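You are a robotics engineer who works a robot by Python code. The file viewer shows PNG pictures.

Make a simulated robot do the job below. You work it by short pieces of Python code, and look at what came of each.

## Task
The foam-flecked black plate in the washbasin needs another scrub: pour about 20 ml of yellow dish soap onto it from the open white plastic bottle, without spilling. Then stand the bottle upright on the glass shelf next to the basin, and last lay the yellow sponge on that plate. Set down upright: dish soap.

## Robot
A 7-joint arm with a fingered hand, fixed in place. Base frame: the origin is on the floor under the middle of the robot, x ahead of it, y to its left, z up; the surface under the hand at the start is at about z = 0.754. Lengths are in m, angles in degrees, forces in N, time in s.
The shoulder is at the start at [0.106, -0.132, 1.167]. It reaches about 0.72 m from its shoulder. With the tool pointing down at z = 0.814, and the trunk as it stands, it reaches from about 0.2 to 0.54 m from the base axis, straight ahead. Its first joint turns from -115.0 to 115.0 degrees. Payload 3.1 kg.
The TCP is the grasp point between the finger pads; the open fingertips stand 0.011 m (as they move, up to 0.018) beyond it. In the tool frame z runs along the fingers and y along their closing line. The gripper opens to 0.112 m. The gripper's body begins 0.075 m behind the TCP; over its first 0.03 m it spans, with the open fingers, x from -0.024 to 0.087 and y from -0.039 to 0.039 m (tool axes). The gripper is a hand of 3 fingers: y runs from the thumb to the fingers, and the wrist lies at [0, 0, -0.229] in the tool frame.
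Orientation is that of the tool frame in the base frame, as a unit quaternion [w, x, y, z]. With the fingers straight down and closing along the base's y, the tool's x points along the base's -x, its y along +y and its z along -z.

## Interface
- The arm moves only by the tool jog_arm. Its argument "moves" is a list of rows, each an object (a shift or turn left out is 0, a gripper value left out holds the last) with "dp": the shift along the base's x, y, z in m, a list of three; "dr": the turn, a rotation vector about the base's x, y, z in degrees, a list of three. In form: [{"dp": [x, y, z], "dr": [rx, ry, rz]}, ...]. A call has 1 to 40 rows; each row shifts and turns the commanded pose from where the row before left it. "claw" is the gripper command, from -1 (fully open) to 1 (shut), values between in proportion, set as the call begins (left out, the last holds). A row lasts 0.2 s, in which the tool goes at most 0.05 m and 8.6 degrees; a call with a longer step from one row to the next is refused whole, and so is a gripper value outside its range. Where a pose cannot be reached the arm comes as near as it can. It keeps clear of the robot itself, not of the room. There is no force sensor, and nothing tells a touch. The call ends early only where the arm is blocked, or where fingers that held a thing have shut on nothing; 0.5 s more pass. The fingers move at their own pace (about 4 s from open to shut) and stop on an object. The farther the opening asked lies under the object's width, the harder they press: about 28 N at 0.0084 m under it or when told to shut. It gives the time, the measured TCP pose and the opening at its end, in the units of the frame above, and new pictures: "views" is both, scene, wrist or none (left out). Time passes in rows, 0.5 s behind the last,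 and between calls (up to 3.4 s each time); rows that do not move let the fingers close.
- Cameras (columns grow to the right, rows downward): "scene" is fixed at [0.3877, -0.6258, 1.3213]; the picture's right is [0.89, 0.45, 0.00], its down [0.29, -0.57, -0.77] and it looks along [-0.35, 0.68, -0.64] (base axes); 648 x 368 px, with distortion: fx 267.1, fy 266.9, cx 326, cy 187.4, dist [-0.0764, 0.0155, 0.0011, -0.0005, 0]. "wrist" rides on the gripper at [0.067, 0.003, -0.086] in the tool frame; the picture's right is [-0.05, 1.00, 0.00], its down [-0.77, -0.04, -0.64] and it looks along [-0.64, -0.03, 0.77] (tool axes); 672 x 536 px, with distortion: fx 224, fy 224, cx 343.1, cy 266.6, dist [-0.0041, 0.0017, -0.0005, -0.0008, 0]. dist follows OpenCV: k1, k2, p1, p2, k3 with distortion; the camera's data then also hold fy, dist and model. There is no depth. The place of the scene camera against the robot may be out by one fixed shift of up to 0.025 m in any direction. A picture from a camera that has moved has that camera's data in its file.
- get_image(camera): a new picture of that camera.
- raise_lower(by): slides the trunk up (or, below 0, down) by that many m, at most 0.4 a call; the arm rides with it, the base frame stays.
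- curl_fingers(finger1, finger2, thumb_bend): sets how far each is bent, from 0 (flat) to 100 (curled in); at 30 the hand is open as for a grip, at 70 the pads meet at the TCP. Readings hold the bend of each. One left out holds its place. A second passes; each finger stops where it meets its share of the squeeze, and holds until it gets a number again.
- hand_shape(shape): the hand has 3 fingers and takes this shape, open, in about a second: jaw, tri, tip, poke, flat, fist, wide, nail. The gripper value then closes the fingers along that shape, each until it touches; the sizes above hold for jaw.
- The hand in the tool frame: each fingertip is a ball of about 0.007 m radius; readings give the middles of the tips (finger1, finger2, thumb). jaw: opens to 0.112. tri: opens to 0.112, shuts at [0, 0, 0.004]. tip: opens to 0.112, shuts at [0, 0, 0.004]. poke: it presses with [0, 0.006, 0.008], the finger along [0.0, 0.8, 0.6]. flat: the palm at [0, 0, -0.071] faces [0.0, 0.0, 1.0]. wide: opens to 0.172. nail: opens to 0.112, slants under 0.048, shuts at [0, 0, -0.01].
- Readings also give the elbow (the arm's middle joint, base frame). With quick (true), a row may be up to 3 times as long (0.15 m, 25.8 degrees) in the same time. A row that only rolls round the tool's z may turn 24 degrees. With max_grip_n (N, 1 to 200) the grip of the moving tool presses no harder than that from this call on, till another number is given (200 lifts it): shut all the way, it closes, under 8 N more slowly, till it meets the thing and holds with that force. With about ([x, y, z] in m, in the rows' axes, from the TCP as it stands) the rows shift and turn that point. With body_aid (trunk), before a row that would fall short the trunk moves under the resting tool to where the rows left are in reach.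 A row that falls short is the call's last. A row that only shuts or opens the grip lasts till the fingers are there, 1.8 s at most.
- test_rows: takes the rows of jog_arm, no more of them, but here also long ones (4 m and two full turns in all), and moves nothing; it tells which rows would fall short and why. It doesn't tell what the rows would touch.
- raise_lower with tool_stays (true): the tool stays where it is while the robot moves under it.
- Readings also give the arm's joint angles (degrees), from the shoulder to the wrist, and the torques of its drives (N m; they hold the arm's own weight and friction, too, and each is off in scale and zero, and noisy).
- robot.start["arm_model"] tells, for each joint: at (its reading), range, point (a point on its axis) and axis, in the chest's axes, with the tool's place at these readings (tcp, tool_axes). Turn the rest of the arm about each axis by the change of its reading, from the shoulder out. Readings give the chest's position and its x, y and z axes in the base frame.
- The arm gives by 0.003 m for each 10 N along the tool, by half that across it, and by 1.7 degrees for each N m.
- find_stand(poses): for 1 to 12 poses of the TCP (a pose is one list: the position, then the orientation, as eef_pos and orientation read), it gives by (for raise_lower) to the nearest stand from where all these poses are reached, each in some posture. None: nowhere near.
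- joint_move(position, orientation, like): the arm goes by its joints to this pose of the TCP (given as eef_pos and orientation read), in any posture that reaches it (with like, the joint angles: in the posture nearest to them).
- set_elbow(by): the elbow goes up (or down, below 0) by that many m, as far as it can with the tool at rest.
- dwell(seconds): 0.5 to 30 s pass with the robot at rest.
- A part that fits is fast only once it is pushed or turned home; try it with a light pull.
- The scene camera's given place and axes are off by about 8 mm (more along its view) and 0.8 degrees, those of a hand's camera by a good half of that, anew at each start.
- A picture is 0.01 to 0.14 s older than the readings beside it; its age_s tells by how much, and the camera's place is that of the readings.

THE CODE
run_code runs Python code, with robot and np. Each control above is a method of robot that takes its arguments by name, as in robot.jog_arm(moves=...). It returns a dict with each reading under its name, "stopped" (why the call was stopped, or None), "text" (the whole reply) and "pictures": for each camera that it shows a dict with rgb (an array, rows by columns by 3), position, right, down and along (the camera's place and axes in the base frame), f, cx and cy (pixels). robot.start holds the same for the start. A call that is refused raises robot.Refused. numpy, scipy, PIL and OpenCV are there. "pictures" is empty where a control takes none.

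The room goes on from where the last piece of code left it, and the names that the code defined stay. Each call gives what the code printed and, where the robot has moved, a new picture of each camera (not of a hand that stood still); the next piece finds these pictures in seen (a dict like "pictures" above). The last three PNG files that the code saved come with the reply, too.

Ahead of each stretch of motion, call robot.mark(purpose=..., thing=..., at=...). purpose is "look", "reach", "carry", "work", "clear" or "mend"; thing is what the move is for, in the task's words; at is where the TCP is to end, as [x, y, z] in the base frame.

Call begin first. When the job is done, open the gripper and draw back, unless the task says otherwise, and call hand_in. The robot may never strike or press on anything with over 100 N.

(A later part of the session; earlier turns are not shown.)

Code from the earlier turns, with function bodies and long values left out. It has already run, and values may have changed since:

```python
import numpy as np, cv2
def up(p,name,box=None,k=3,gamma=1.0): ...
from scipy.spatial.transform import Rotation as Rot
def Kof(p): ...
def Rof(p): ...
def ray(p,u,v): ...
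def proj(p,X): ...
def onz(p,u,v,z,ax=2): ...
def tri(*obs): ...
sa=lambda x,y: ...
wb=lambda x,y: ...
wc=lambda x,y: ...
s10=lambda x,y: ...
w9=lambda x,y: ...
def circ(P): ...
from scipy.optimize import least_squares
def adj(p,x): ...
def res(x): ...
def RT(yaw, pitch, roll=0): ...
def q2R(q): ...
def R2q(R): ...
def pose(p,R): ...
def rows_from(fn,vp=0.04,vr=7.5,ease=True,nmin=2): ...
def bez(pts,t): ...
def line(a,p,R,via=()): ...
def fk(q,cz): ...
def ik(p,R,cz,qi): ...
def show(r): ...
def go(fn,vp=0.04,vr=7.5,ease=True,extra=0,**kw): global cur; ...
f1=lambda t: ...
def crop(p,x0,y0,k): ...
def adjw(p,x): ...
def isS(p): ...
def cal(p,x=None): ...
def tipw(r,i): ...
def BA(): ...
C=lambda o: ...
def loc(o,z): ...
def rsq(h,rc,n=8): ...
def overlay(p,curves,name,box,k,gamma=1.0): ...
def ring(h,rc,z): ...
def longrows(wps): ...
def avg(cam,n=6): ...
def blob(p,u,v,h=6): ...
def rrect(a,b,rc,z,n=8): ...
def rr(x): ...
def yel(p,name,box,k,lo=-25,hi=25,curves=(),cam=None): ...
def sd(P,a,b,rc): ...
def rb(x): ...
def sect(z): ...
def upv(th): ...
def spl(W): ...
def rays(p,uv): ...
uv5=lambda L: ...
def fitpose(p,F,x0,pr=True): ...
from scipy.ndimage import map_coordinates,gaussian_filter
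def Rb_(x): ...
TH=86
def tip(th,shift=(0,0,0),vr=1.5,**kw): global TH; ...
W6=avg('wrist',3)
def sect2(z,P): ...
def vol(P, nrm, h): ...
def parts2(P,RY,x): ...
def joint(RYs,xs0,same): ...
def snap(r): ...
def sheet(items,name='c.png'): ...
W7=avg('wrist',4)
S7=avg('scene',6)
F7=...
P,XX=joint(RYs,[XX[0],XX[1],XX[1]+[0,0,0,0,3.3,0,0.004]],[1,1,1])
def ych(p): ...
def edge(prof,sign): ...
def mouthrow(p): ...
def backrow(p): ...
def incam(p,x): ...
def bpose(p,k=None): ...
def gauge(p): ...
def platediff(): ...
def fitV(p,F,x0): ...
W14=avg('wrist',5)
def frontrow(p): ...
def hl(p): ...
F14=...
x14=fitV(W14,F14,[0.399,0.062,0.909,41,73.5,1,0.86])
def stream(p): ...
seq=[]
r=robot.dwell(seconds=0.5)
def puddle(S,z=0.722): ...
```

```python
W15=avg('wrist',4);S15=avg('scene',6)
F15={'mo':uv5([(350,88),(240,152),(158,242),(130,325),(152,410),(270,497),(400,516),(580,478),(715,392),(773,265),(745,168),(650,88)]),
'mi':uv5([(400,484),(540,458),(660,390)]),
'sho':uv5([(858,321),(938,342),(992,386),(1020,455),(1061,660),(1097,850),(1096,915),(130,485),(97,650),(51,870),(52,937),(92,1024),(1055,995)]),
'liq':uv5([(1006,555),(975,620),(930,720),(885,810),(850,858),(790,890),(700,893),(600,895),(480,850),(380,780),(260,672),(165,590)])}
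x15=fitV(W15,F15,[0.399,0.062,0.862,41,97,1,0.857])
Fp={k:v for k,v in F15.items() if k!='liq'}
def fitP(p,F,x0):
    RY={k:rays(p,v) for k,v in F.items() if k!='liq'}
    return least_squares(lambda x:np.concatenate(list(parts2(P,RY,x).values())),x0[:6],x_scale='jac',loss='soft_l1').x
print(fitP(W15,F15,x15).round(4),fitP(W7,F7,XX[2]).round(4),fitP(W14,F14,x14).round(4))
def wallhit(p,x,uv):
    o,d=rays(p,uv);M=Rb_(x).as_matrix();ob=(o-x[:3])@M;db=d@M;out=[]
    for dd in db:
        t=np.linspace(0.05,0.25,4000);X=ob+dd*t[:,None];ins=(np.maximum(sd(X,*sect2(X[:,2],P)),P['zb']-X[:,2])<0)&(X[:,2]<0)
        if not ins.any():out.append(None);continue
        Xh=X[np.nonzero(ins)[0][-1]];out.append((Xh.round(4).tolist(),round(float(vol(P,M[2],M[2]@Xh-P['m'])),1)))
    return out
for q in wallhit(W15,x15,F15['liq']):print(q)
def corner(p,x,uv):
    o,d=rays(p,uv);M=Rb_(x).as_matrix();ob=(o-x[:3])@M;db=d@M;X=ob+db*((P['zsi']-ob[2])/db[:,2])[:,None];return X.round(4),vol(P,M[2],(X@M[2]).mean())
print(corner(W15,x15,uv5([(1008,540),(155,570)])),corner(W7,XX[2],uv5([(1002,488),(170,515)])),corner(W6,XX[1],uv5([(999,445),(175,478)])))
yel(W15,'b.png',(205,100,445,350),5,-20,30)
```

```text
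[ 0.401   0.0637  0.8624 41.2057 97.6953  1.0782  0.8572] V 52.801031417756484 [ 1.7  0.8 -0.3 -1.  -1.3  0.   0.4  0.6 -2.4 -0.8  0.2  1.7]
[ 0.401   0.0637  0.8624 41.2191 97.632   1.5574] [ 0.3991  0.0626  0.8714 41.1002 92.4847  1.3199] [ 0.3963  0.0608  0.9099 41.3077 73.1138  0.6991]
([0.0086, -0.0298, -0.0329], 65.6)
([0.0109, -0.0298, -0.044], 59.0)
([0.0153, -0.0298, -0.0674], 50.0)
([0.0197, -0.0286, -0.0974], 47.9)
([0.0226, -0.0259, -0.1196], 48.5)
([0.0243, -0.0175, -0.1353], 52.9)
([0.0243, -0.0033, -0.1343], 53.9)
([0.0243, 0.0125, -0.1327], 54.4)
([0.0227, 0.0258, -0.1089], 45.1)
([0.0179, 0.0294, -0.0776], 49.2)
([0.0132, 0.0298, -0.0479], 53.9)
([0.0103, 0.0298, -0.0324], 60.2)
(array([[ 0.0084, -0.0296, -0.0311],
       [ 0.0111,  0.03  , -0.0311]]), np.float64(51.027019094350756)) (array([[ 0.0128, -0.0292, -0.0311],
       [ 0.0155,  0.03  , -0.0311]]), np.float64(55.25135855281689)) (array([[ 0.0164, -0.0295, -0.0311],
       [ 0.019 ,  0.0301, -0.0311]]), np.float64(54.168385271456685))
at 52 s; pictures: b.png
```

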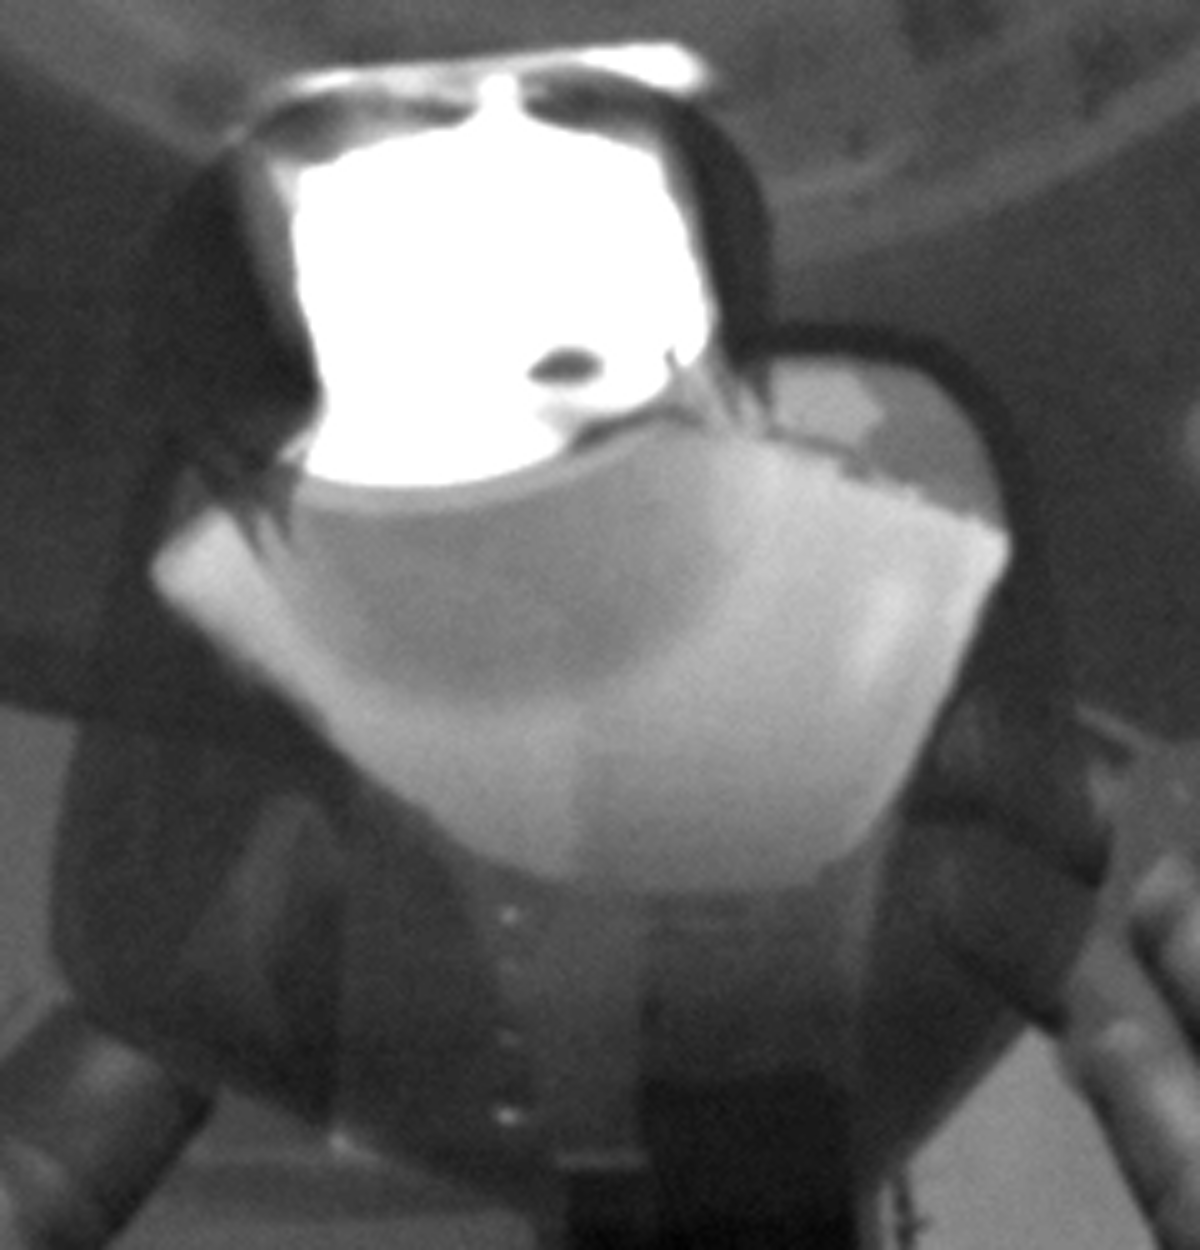

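```python
n=upv(97.63);h0=n@[0.00975-0.0013,0,P['zsi']];hc=h0-n@[P['ri'],0,P['zni']];hlip=h0-n@[P['ri'],0,0]
for th in (97.63,99,99.5,100,100.5,101,102):
    n=upv(th);print(th,round(vol(P,n,n@[P['ri'],0,P['zni']]+hc),1),round(vol(P,n,n@[P['ri'],0,0]+hlip),1))
seq=[]
r=tip(101.4);snap(r)
for i in range(5):
    r=robot.dwell(seconds=0.5);snap(r)
for i in seq:print(i[0],round(backrow(i[2]),1),stream(i[2]),puddle(i[3]))
sheet(seq[1::2])
up(seq[-1][2],'a.png',(205,100,445,350),5,0.9)
```

```text
97.63 60.9 60.9
99 50.4 48.3
99.5 47.3 44.6
100 44.6 41.3
100.5 42.1 38.3
101 39.8 35.6
102 35.9 30.9
{'stopped': None, 'clock': 53.1, 'eef_pos': [0.3526, 0.0177, 0.8696], 'gripper_width': 0.0573, 'joint angles': [-61.4, 64.8, 41.7, 106.8, -27.3, 62.3, 66.1], 'joint torques': [-0.68, 0.35, -8.49, -1.89, -0.25, 0.5, 0.03], 'chest position': [0.0009, 0.0024, 1.0772]}
err [-0.      0.0005 -0.0007] [ 0.01 -0.3   0.17]
53.1 277.8 0 (14.8, [0.39, 0.058])
53.6 277.8 0 (14.6, [0.39, 0.058])
54.1 277.7 0 (14.7, [0.39, 0.058])
54.6 278.0 0 (14.7, [0.39, 0.058])
55.1 277.9 0 (14.7, [0.39, 0.058])
55.7 278.0 0 (14.7, [0.39, 0.058])
[(53.6, 101.4), (54.6, 101.4), (55.7, 101.4)]
at 56 s; pictures: scene, wrist, c.png, a.png
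```

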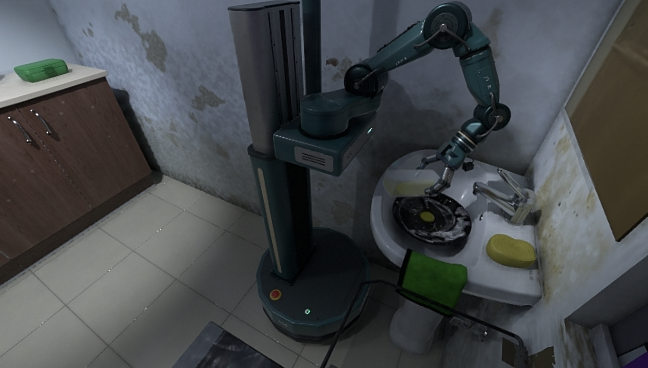

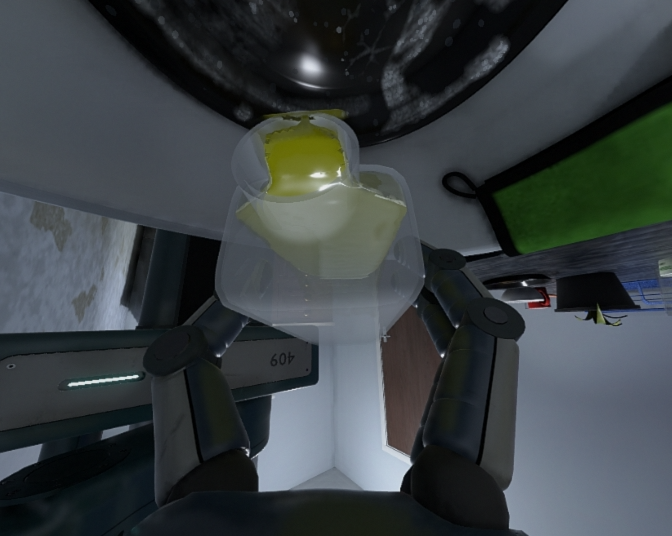

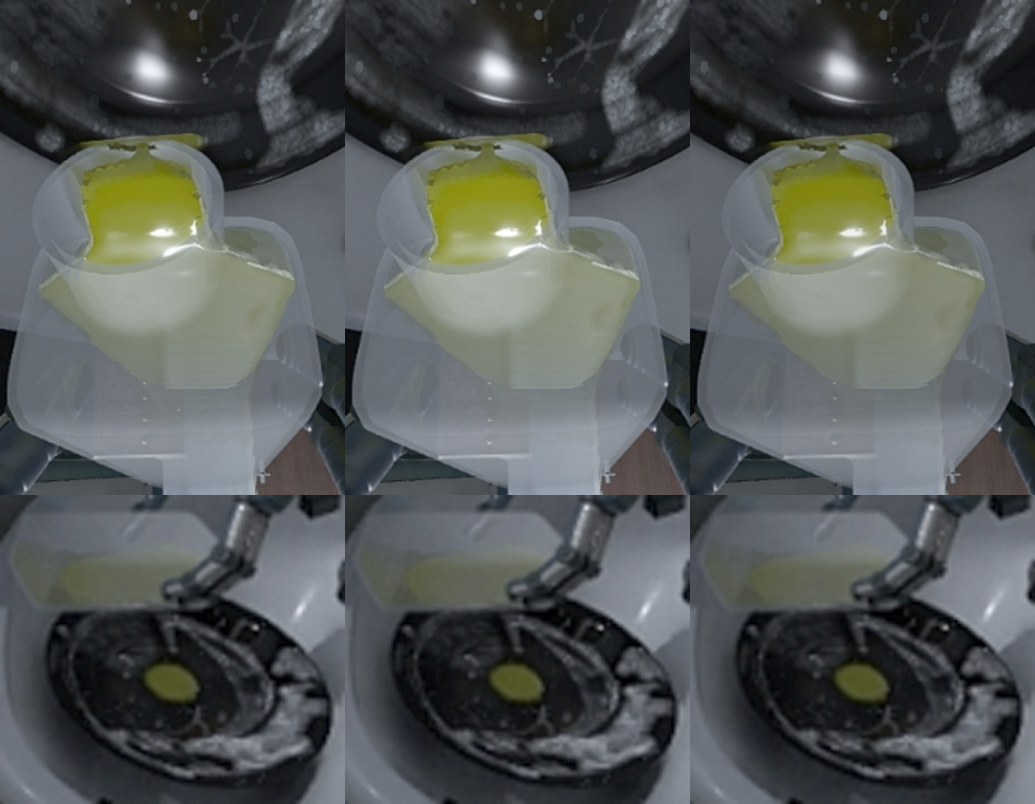

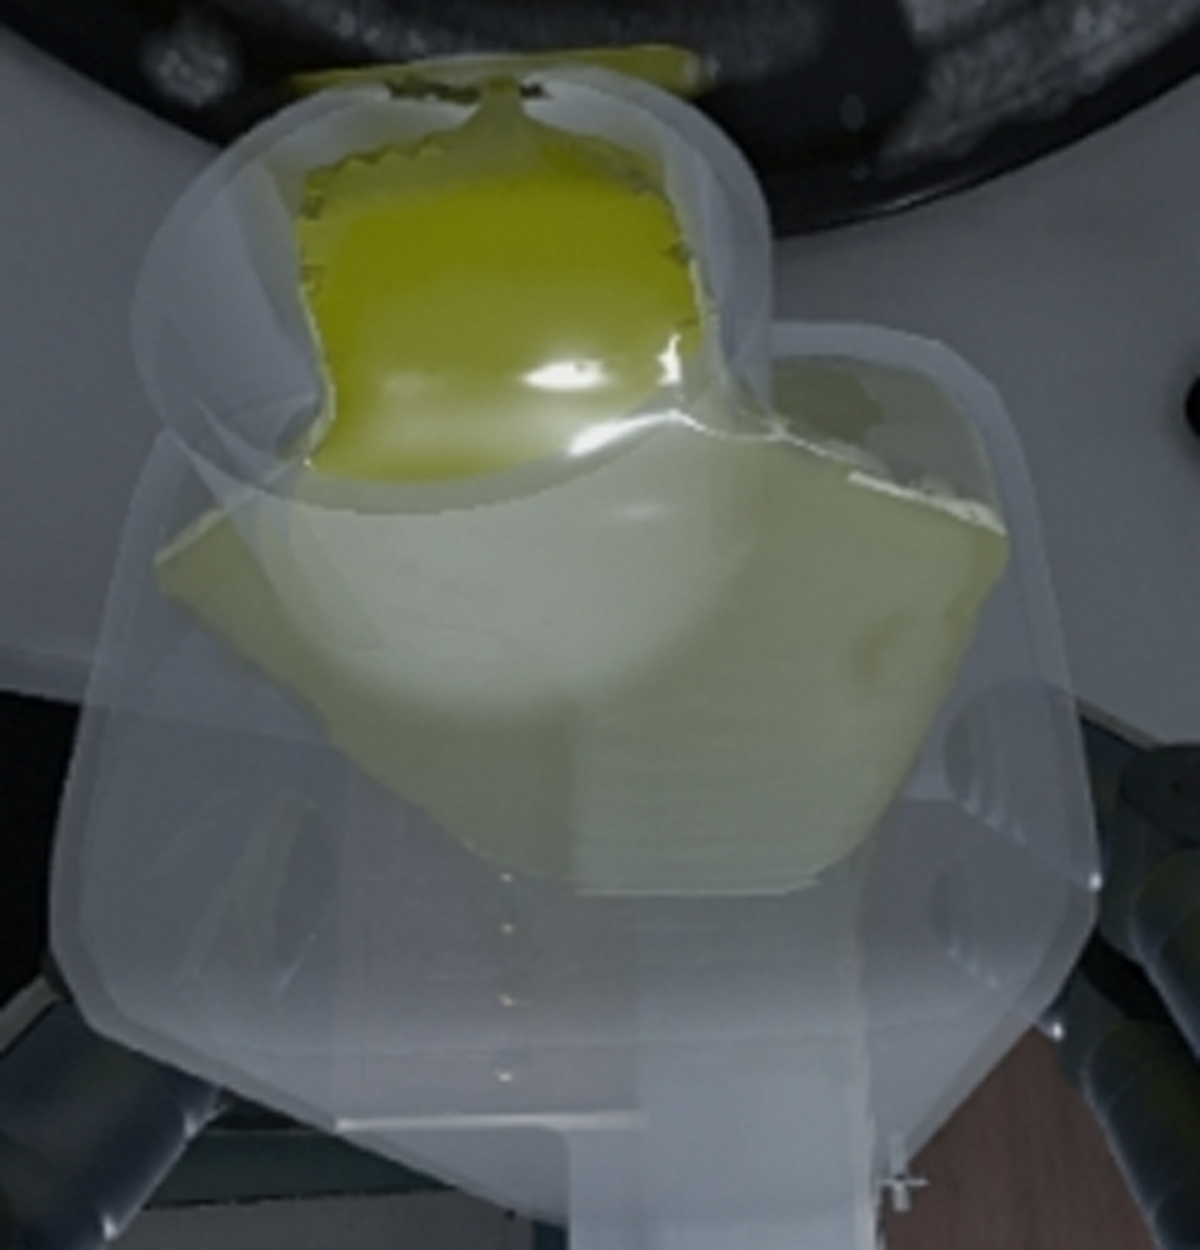

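```python
seq=[]
r=tip(76,shift=(0,0,0.047),vr=5);snap(r)
r=robot.dwell(seconds=3.0);snap(r)
r=robot.dwell(seconds=1.0);snap(r)
for i in seq:print(i[0],round(frontrow(i[2]),1),stream(i[2]),puddle(i[3]))
sheet(seq)
W16=avg('wrist',5);S16=avg('scene',6);print(frontrow(W16),puddle(S16))
up(W16,'a.png',(205,100,445,350),5,0.9);yel(W16,'b.png',(205,100,445,350),5,-20,30)
```

```text
{'stopped': None, 'clock': 57.5, 'eef_pos': [0.3497, 0.0173, 0.8888], 'gripper_width': 0.0573, 'joint angles': [-62.8, 80.4, 21.7, 124.6, -14.3, 40.5, 43.6], 'joint torques': [-0.11, 0.36, -6.3, -2.3, -0.05, 0.11, 0.0], 'chest position': [0.0004, 0.0021, 1.0772]}
err [-0.0005  0.0021  0.0003] [ 0.04 -0.11  0.29]
57.5 220.0 3653 (16.1, [0.39, 0.058])
60.6 247.4 3671 (15.9, [0.391, 0.059])
61.6 247.6 3613 (16.1, [0.391, 0.059])
[(57.5, 76), (60.6, 76), (61.6, 76)]
247.72353685715598 (16.0, [0.391, 0.059])
at 62 s; pictures: scene, wrist, c.png, a.png, b.png
```

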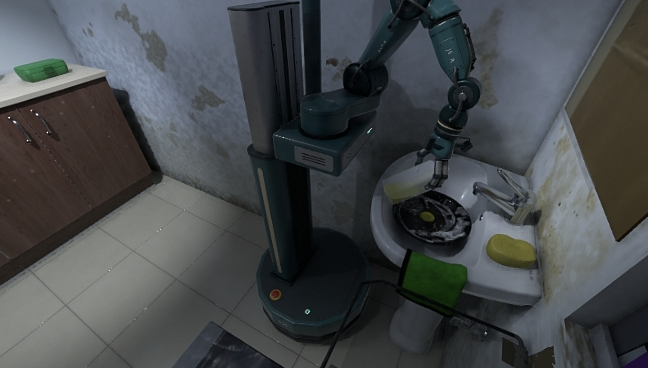

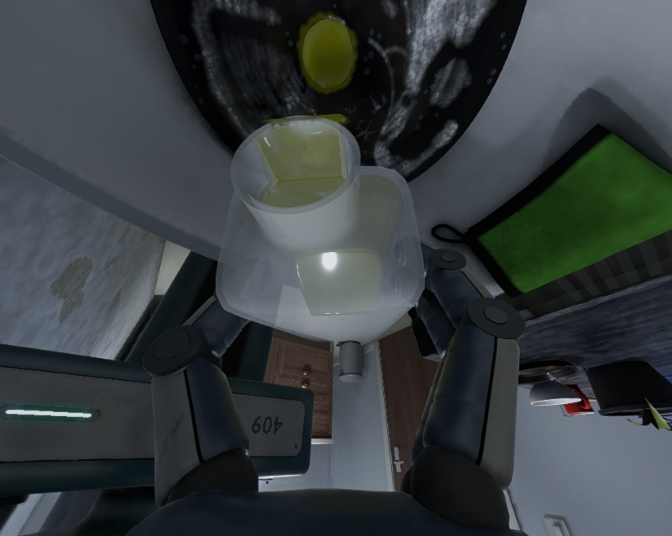

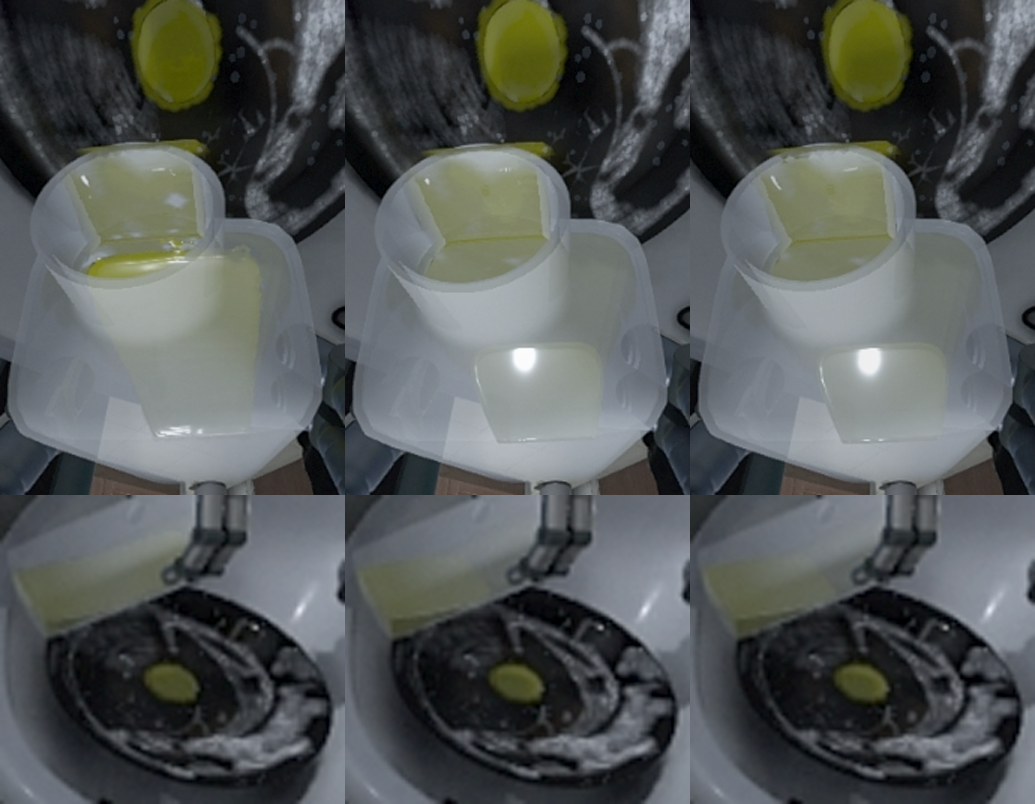

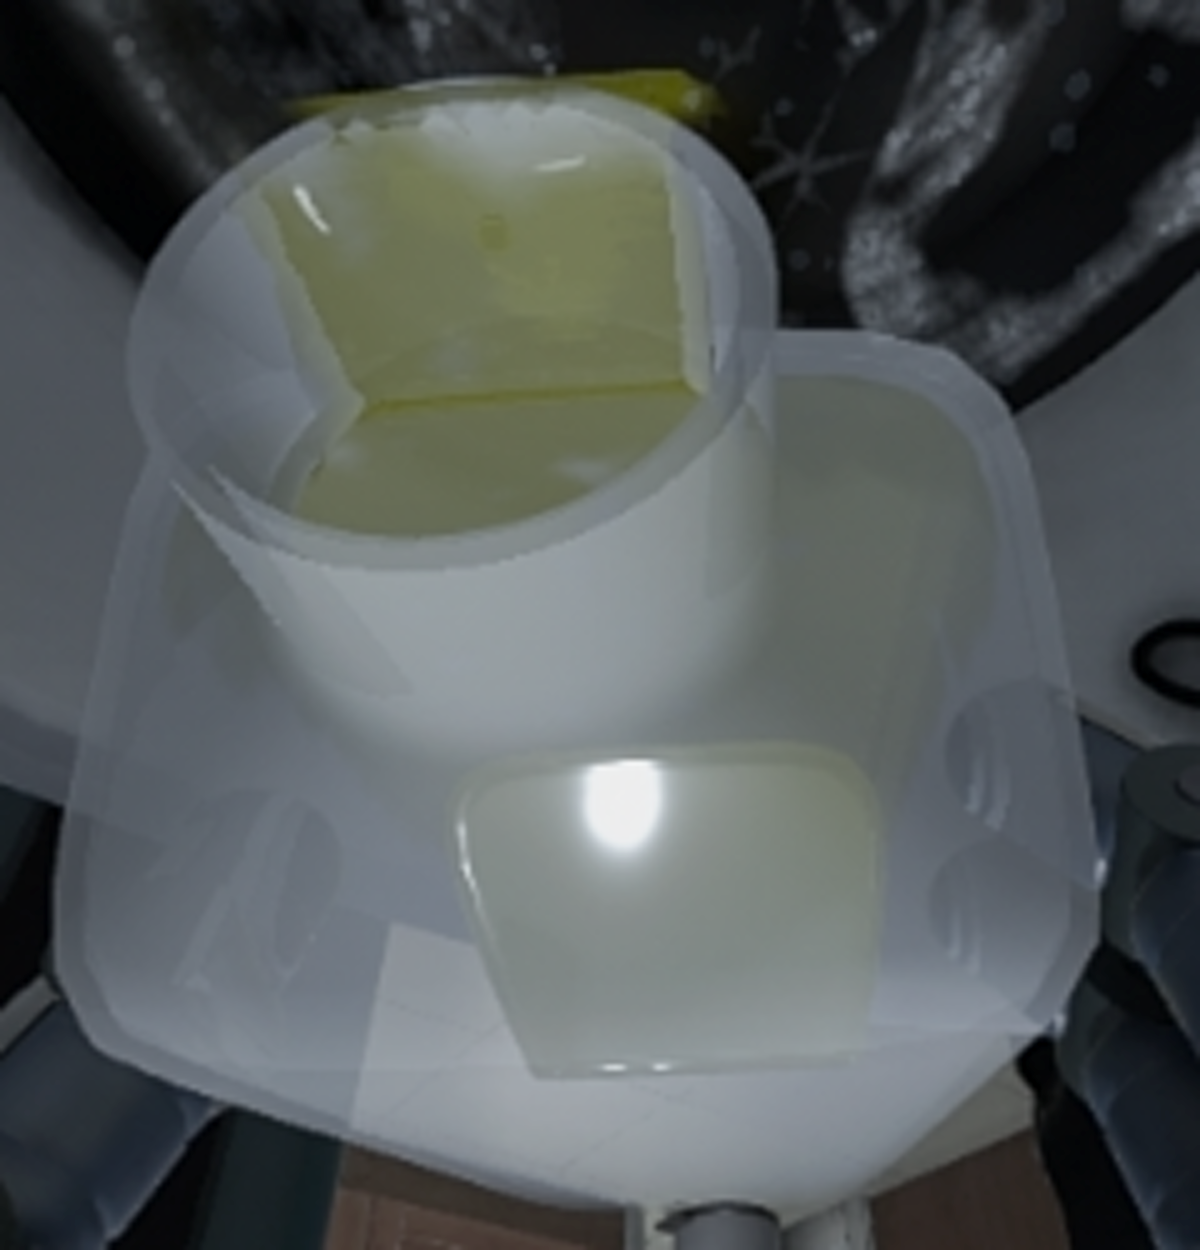

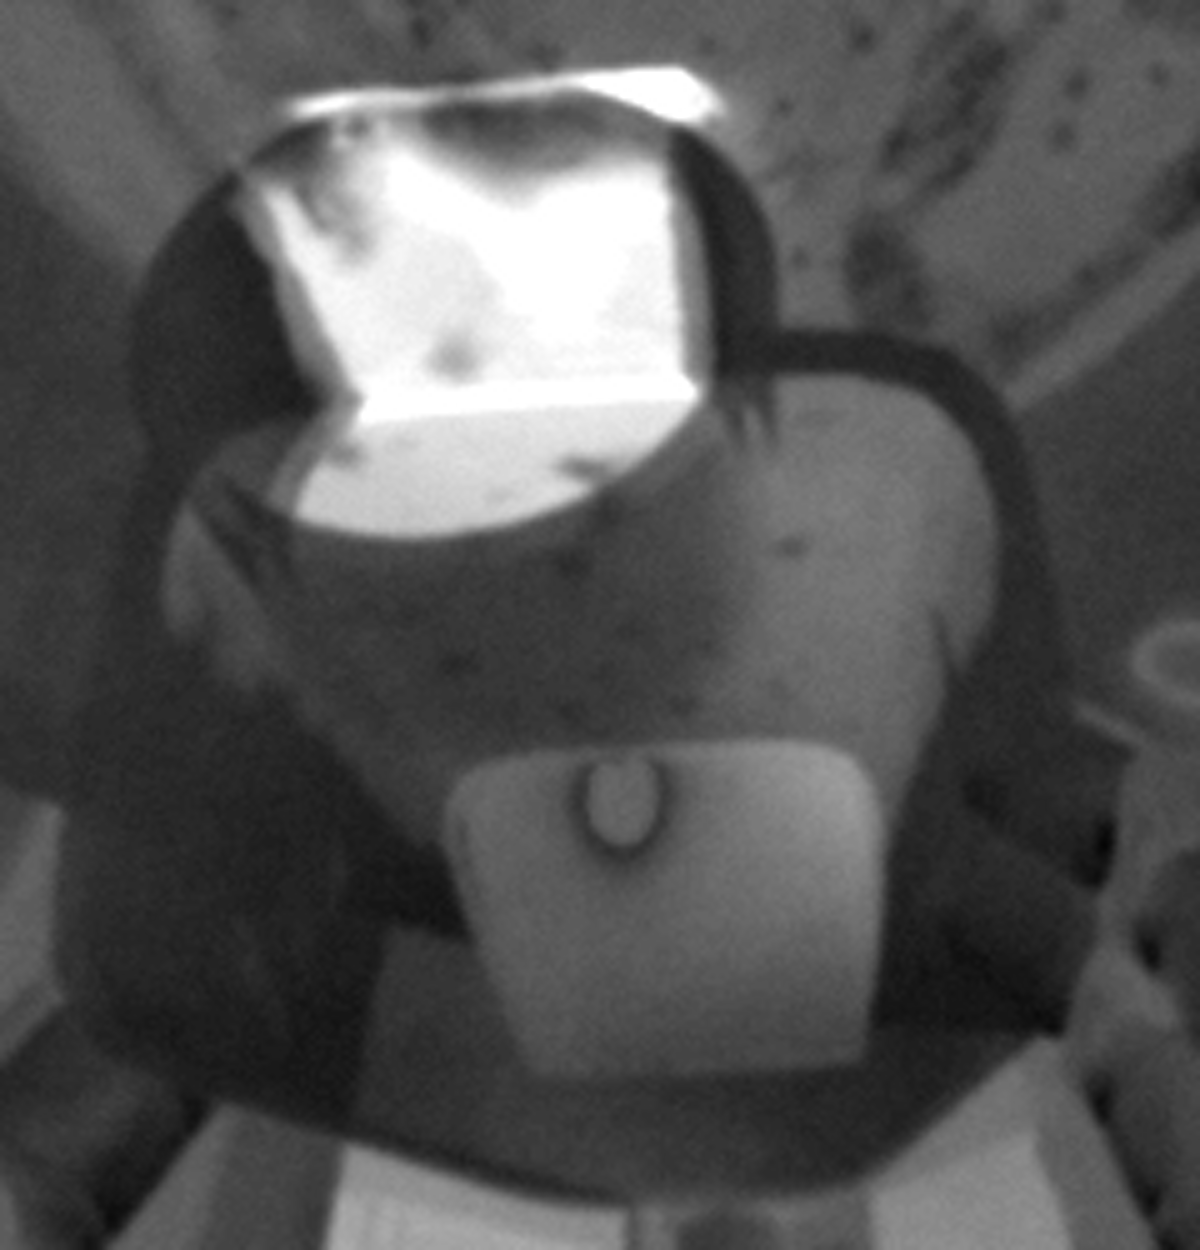

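```python
F16={'mo':uv5([(500,76),(370,100),(245,168),(153,265),(126,360),(150,450),(275,550),(415,571),(600,528),(722,432),(778,295),(750,192),(655,108)]),
'mi':uv5([(515,103),(410,538),(560,507),(690,412),(695,170)]),
'sho':uv5([(862,329),(942,351),(996,396),(1024,465),(1064,660),(1100,855),(1099,935),(133,495),(101,655),(55,880),(56,958),(97,1046),(1058,1016)]),
'bo':uv5([(610,1209)]),
'liq':uv5([(540,756),(700,742),(790,738),(855,762),(882,825),(879,920),(868,1020),(820,1065),(700,1072),(580,1078),(515,1025),(475,930),(449,845),(459,783)])}
x16=fitV(W16,F16,x14)
def frontV(p,x):
    o,d=rays(p,[[359.5,frontrow(p)]]);M=Rb_(x).as_matrix();ob=(o-x[:3])@M;db=d[0]@M;X=ob+db*(P['a']-P['t']-ob[0])/db[0]
    X[1]=0;return X.round(4),vol(P,M[2],M[2]@X-P['m'])
print(frontV(W14,x14),frontV(W16,x16))
```

```text
[ 0.3979  0.0588  0.9103 41.1952 72.3053  0.4776  0.8611] V 61.11195521570417 [-0.   0.4  0.  -1.  -0.2 -0.1 -0.3 -0.   0.4  0.7 -0.7 -0.1  0.3 -0.3]
(array([ 0.0243,  0.    , -0.0832]), np.float64(67.105439543326)) (array([ 0.0243,  0.    , -0.0891]), np.float64(61.16808028903567))
at 62 s; pictures: none, as the robot has not moved
```

```python
def rimrow(p): return 182+edge(ych(p)[182:216,281:293].mean(1),-1)
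def toolpitch(p):
    c=p['along'];return np.degrees(np.arctan2(-c[2],c[0]*np.cos(np.radians(40))+c[1]*np.sin(np.radians(40))))
ra,rb_=rimrow(W15),rimrow(W16);oa,ob_=97.65-toolpitch(W15),72.3-toolpitch(W16);print(ra,rb_,oa,ob_)
def truetilt(p): return toolpitch(p)+oa+(rimrow(p)-ra)*(ob_-oa)/(rb_-ra)
A15,A16=incam(W15,x15),incam(W16,x16)
def gauge2(p):
    k=(rimrow(p)-ra)/(rb_-ra);c=cal(p);Rc=Rot.from_matrix(Rof(c).T);rv=(A16[1]*A15[1].inv()).as_rotvec()*[1,0,0]
    o_=c['position']+Rc.apply(A15[0]+k*(A16[0]-A15[0]));M=(Rc*Rot.from_rotvec(k*rv)*A15[1]).as_matrix()
    o,d=rays(p,[[345.5,backrow(p)]]);ob=(o-o_)@M;db=d[0]@M;X=ob+db*(P['a']-P['t']-ob[0])/db[0]
    return float(vol(P,M[2],M[2]@X-P['m']+0.00105))
print(truetilt(W15),gauge2(W15))
robot.mark(purpose='work',thing='pour dish soap onto the black plate',at=[0.353,0.017,0.87])
seq=[];nadj=0
r=tip(101.2,shift=(0,0,-0.047),vr=4);snap(r)
for i in range(12):
    w=seq[-1][2];tt=truetilt(w);V=gauge2(w);pu=puddle(seq[-1][3]);print(seq[-1][0],round(tt,2),round(rimrow(w),1),round(backrow(w),1),round(V,1),stream(w),pu)
    if i>=2 and 35<V<47.5: break
    if i>=4 and stream(w)==0 and stream(seq[-2][2])==0 and abs(backrow(w)-backrow(seq[-3][2]))<0.4: break
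    if i>=1 and nadj<2 and 0.35<abs(tt-99.7)<2: r=tip(TH+float(np.clip(99.7-tt,-1.2,0.8)));nadj+=1
    else: r=robot.dwell(seconds=0.5)
    snap(r)
sheet([seq[1],seq[len(seq)//2],seq[-1]]);pourseq=seq
r=tip(76,shift=(0,0,0.047),vr=5)
r=robot.dwell(seconds=3.5)
W17=avg('wrist',5);S17=avg('scene',6);print(frontrow(W17),rimrow(W17),puddle(S17))
up(W17,'a.png',(205,100,445,350),5,0.9);yel(W17,'b.png',(205,100,445,350),5,-20,30)
```

```text
195.7185400229509 206.91752167234813 -66.03517179685463 -68.15631332246893
97.65 61.266816753046186
{'stopped': None, 'clock': 63.7, 'eef_pos': [0.3525, 0.0181, 0.8709], 'gripper_width': 0.0574, 'joint angles': [-60.5, 63.6, 41.1, 107.7, -27.3, 62.3, 66.5], 'joint torques': [-0.14, 0.04, -8.12, -2.3, -0.28, 0.65, 0.05], 'chest position': [0.001, 0.0024, 1.0772]}
err [-0.      0.001   0.0008] [-0.27  0.18  0.07]
63.7 99.52 198.0 291.0 128.0 0 (14.7, [0.389, 0.058])
64.3 99.81 196.1 286.3 107.5 381 (14.4, [0.39, 0.058])
64.9 99.82 195.9 281.6 89.7 549 (15.7, [0.391, 0.058])
65.6 99.93 195.4 275.4 71.3 524 (17.7, [0.394, 0.061])
66.2 99.92 195.4 275.2 70.9 0 (31.2, [0.395, 0.062])
66.7 99.93 195.4 275.1 70.7 0 (31.4, [0.395, 0.062])
[(64.3, 101.2), (65.6, 101.2), (66.7, 101.2)]
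{'stopped': None, 'clock': 68.7, 'eef_pos': [0.35, 0.0177, 0.889], 'gripper_width': 0.0574, 'joint angles': [-61.7, 79.2, 20.9, 125.7, -14.2, 40.2, 43.8], 'joint torques': [-0.79, 0.36, -6.3, -2.34, -0.07, 0.13, 0.01], 'chest position': [0.0005, 0.0021, 1.0772]}
err [-0.0002  0.0025  0.0005] [0.1  0.03 0.17]
249.0797711345093 205.7410034938266 (30.0, [0.397, 0.064])
at 72 s; pictures: scene, wrist, c.png, a.png, b.png
```

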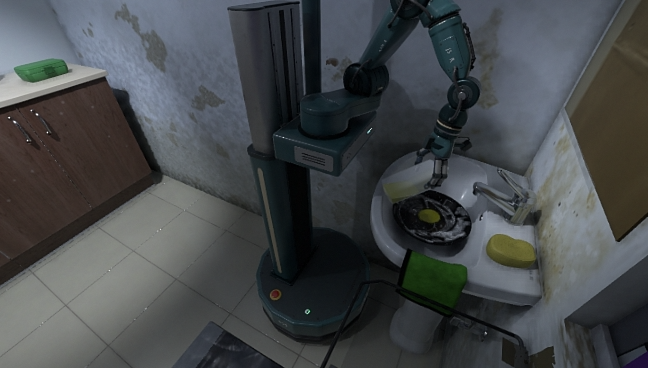

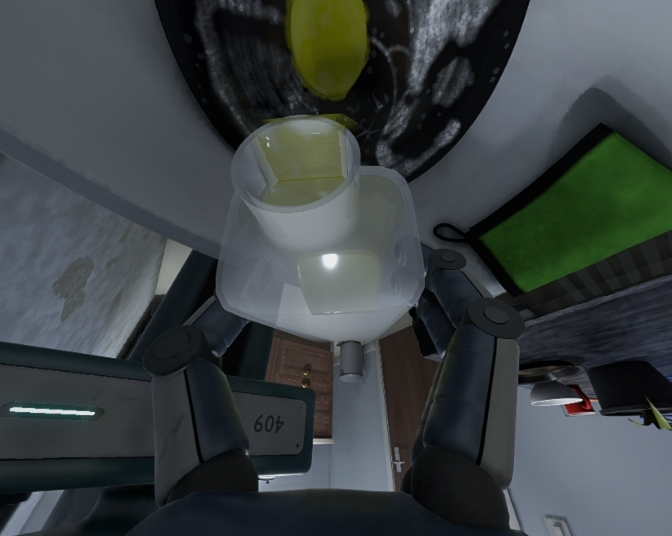

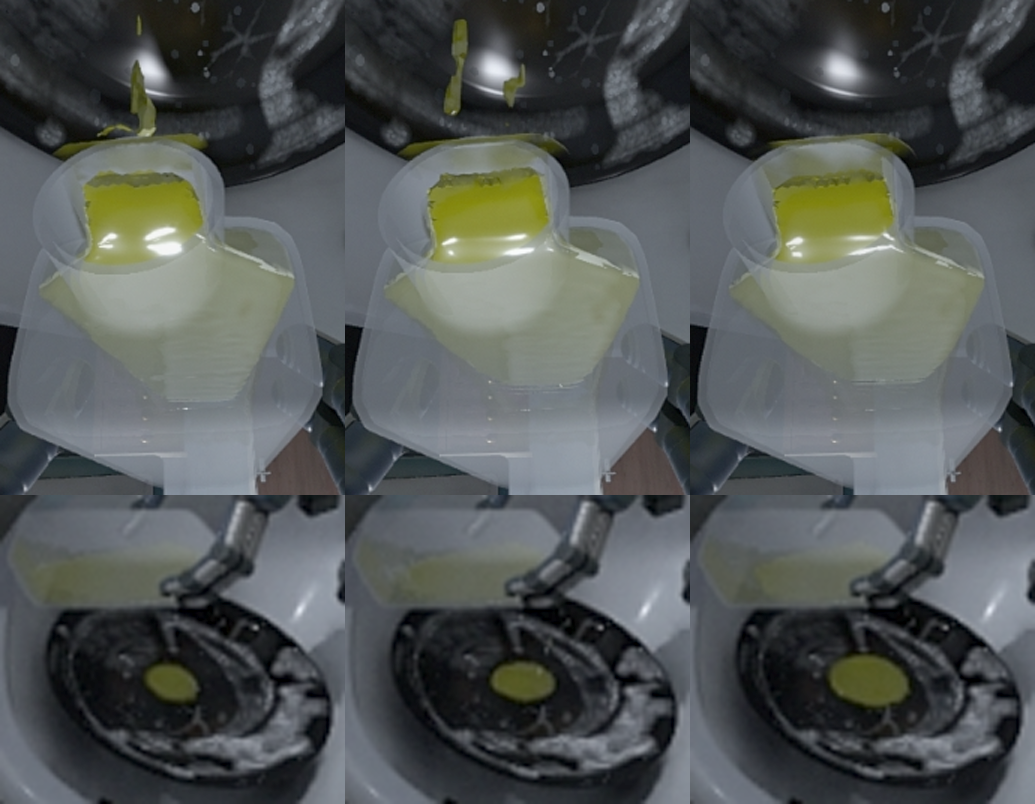

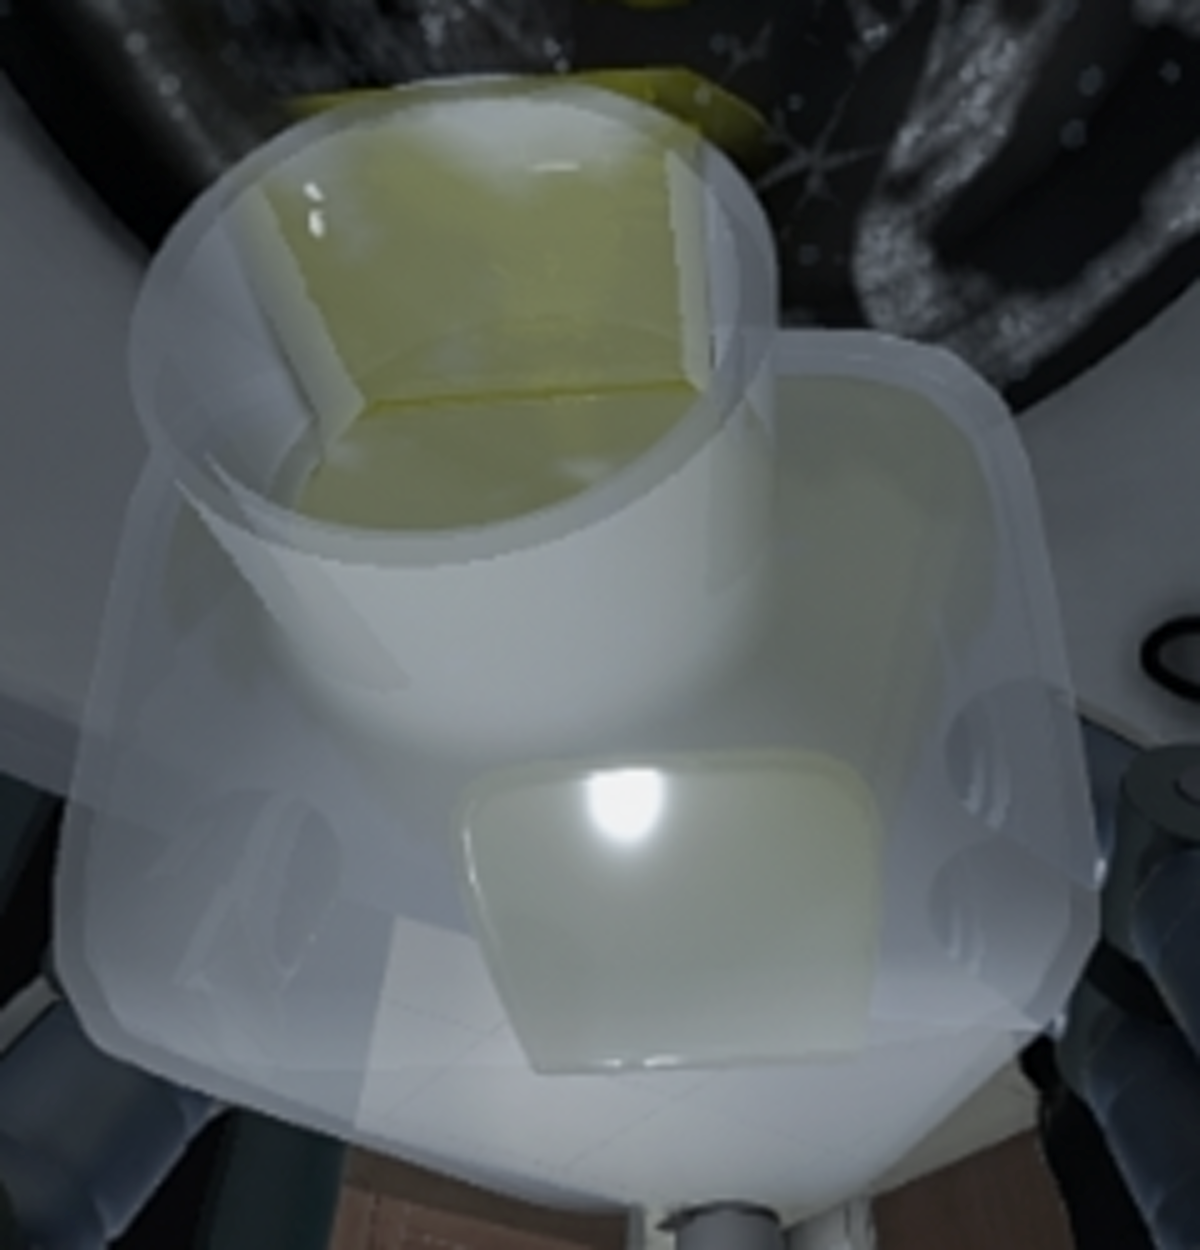

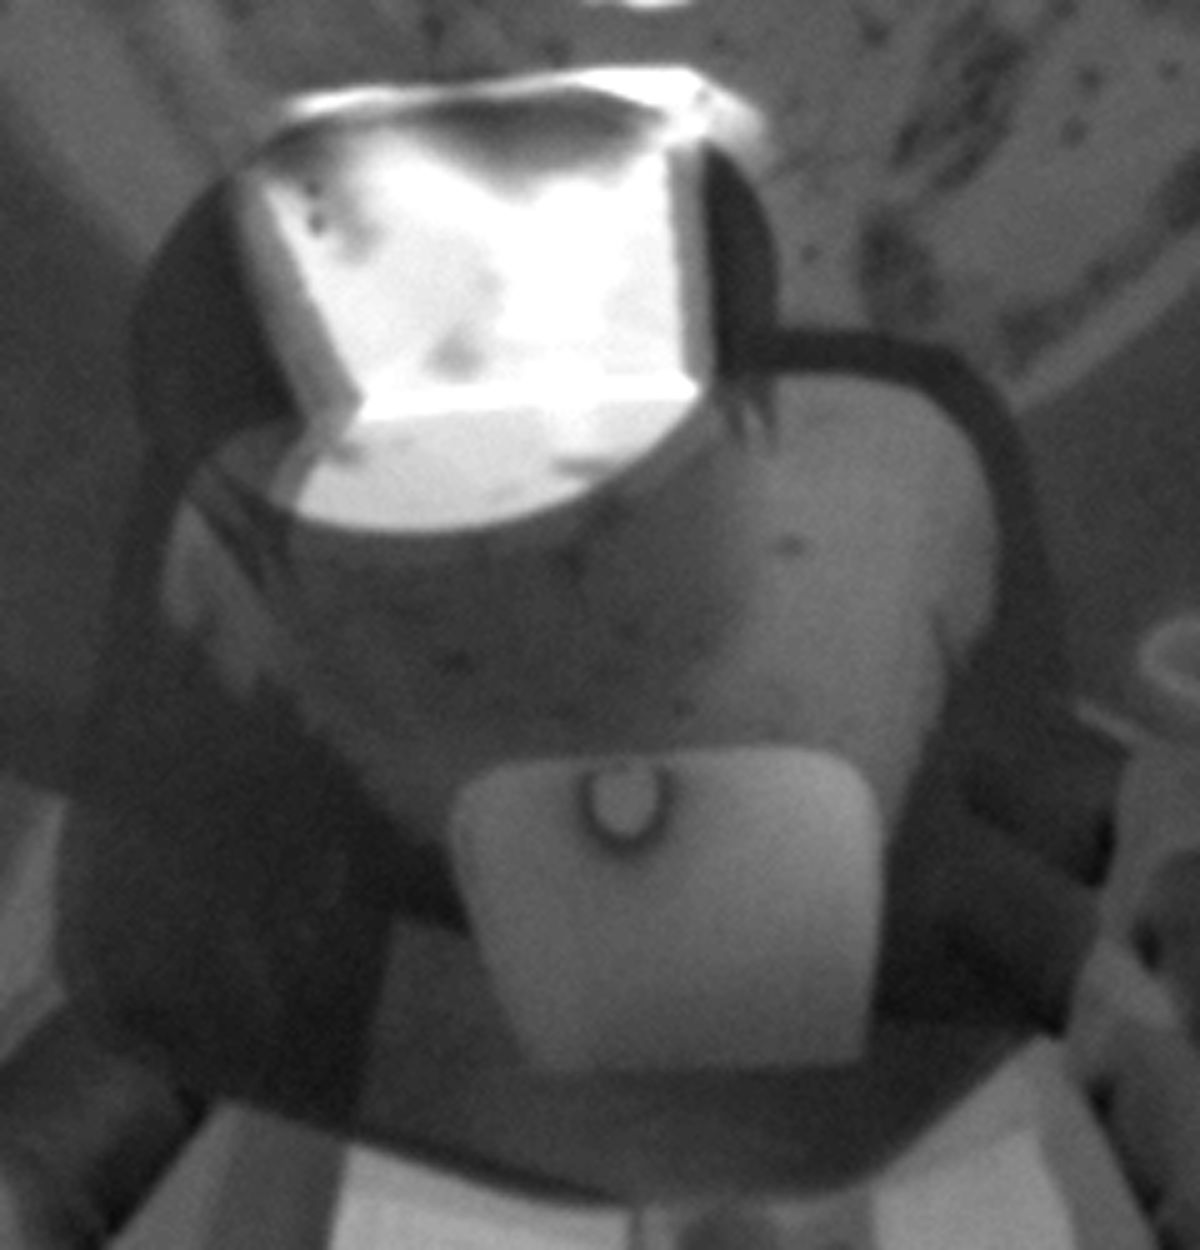

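```python
F17={'mo':uv5([(500,74),(370,98),(245,166),(153,262),(127,356),(150,445),(275,544),(415,565),(600,523),(722,428),(778,292),(750,190),(655,106)]),
'mi':uv5([(515,101),(410,532),(560,502),(690,408),(695,168)]),
'sho':uv5([(862,328),(942,350),(996,395),(1024,465),(1064,660),(1100,855),(1099,934),(133,494),(101,655),(55,880),(56,957),(97,1045),(1058,1015)]),
'bo':uv5([(610,1211)]),
'liq':uv5([(540,763),(700,749),(790,745),(853,768),(881,830),(878,920),(867,1020),(820,1060),(700,1067),(580,1073),(517,1022),(479,930),(452,848),(462,788)])}
x17=fitV(W17,F17,x16);print(frontV(W17,x17),truetilt(W17))
up(pourseq[3][2],'a.png',(205,0,445,350),4,0.8);up(W17,'b.png',(140,0,540,200),3,0.7);up(S17,'c.png',(360,140,520,290),7,0.7)
```

```text
[ 0.3961  0.0605  0.9102 41.2782 72.4342  0.4276  0.8606] V 57.70829789947548 [-0.1  0.4  0.1 -1.  -0.  -0.2 -0.3 -0.2  0.3  0.6 -0.9 -0.4  0.5 -0.1]
(array([ 0.0243,  0.    , -0.091 ]), np.float64(57.913502783541084)) 72.55279405841105
at 72 s; pictures: a.png, b.png, c.png
```

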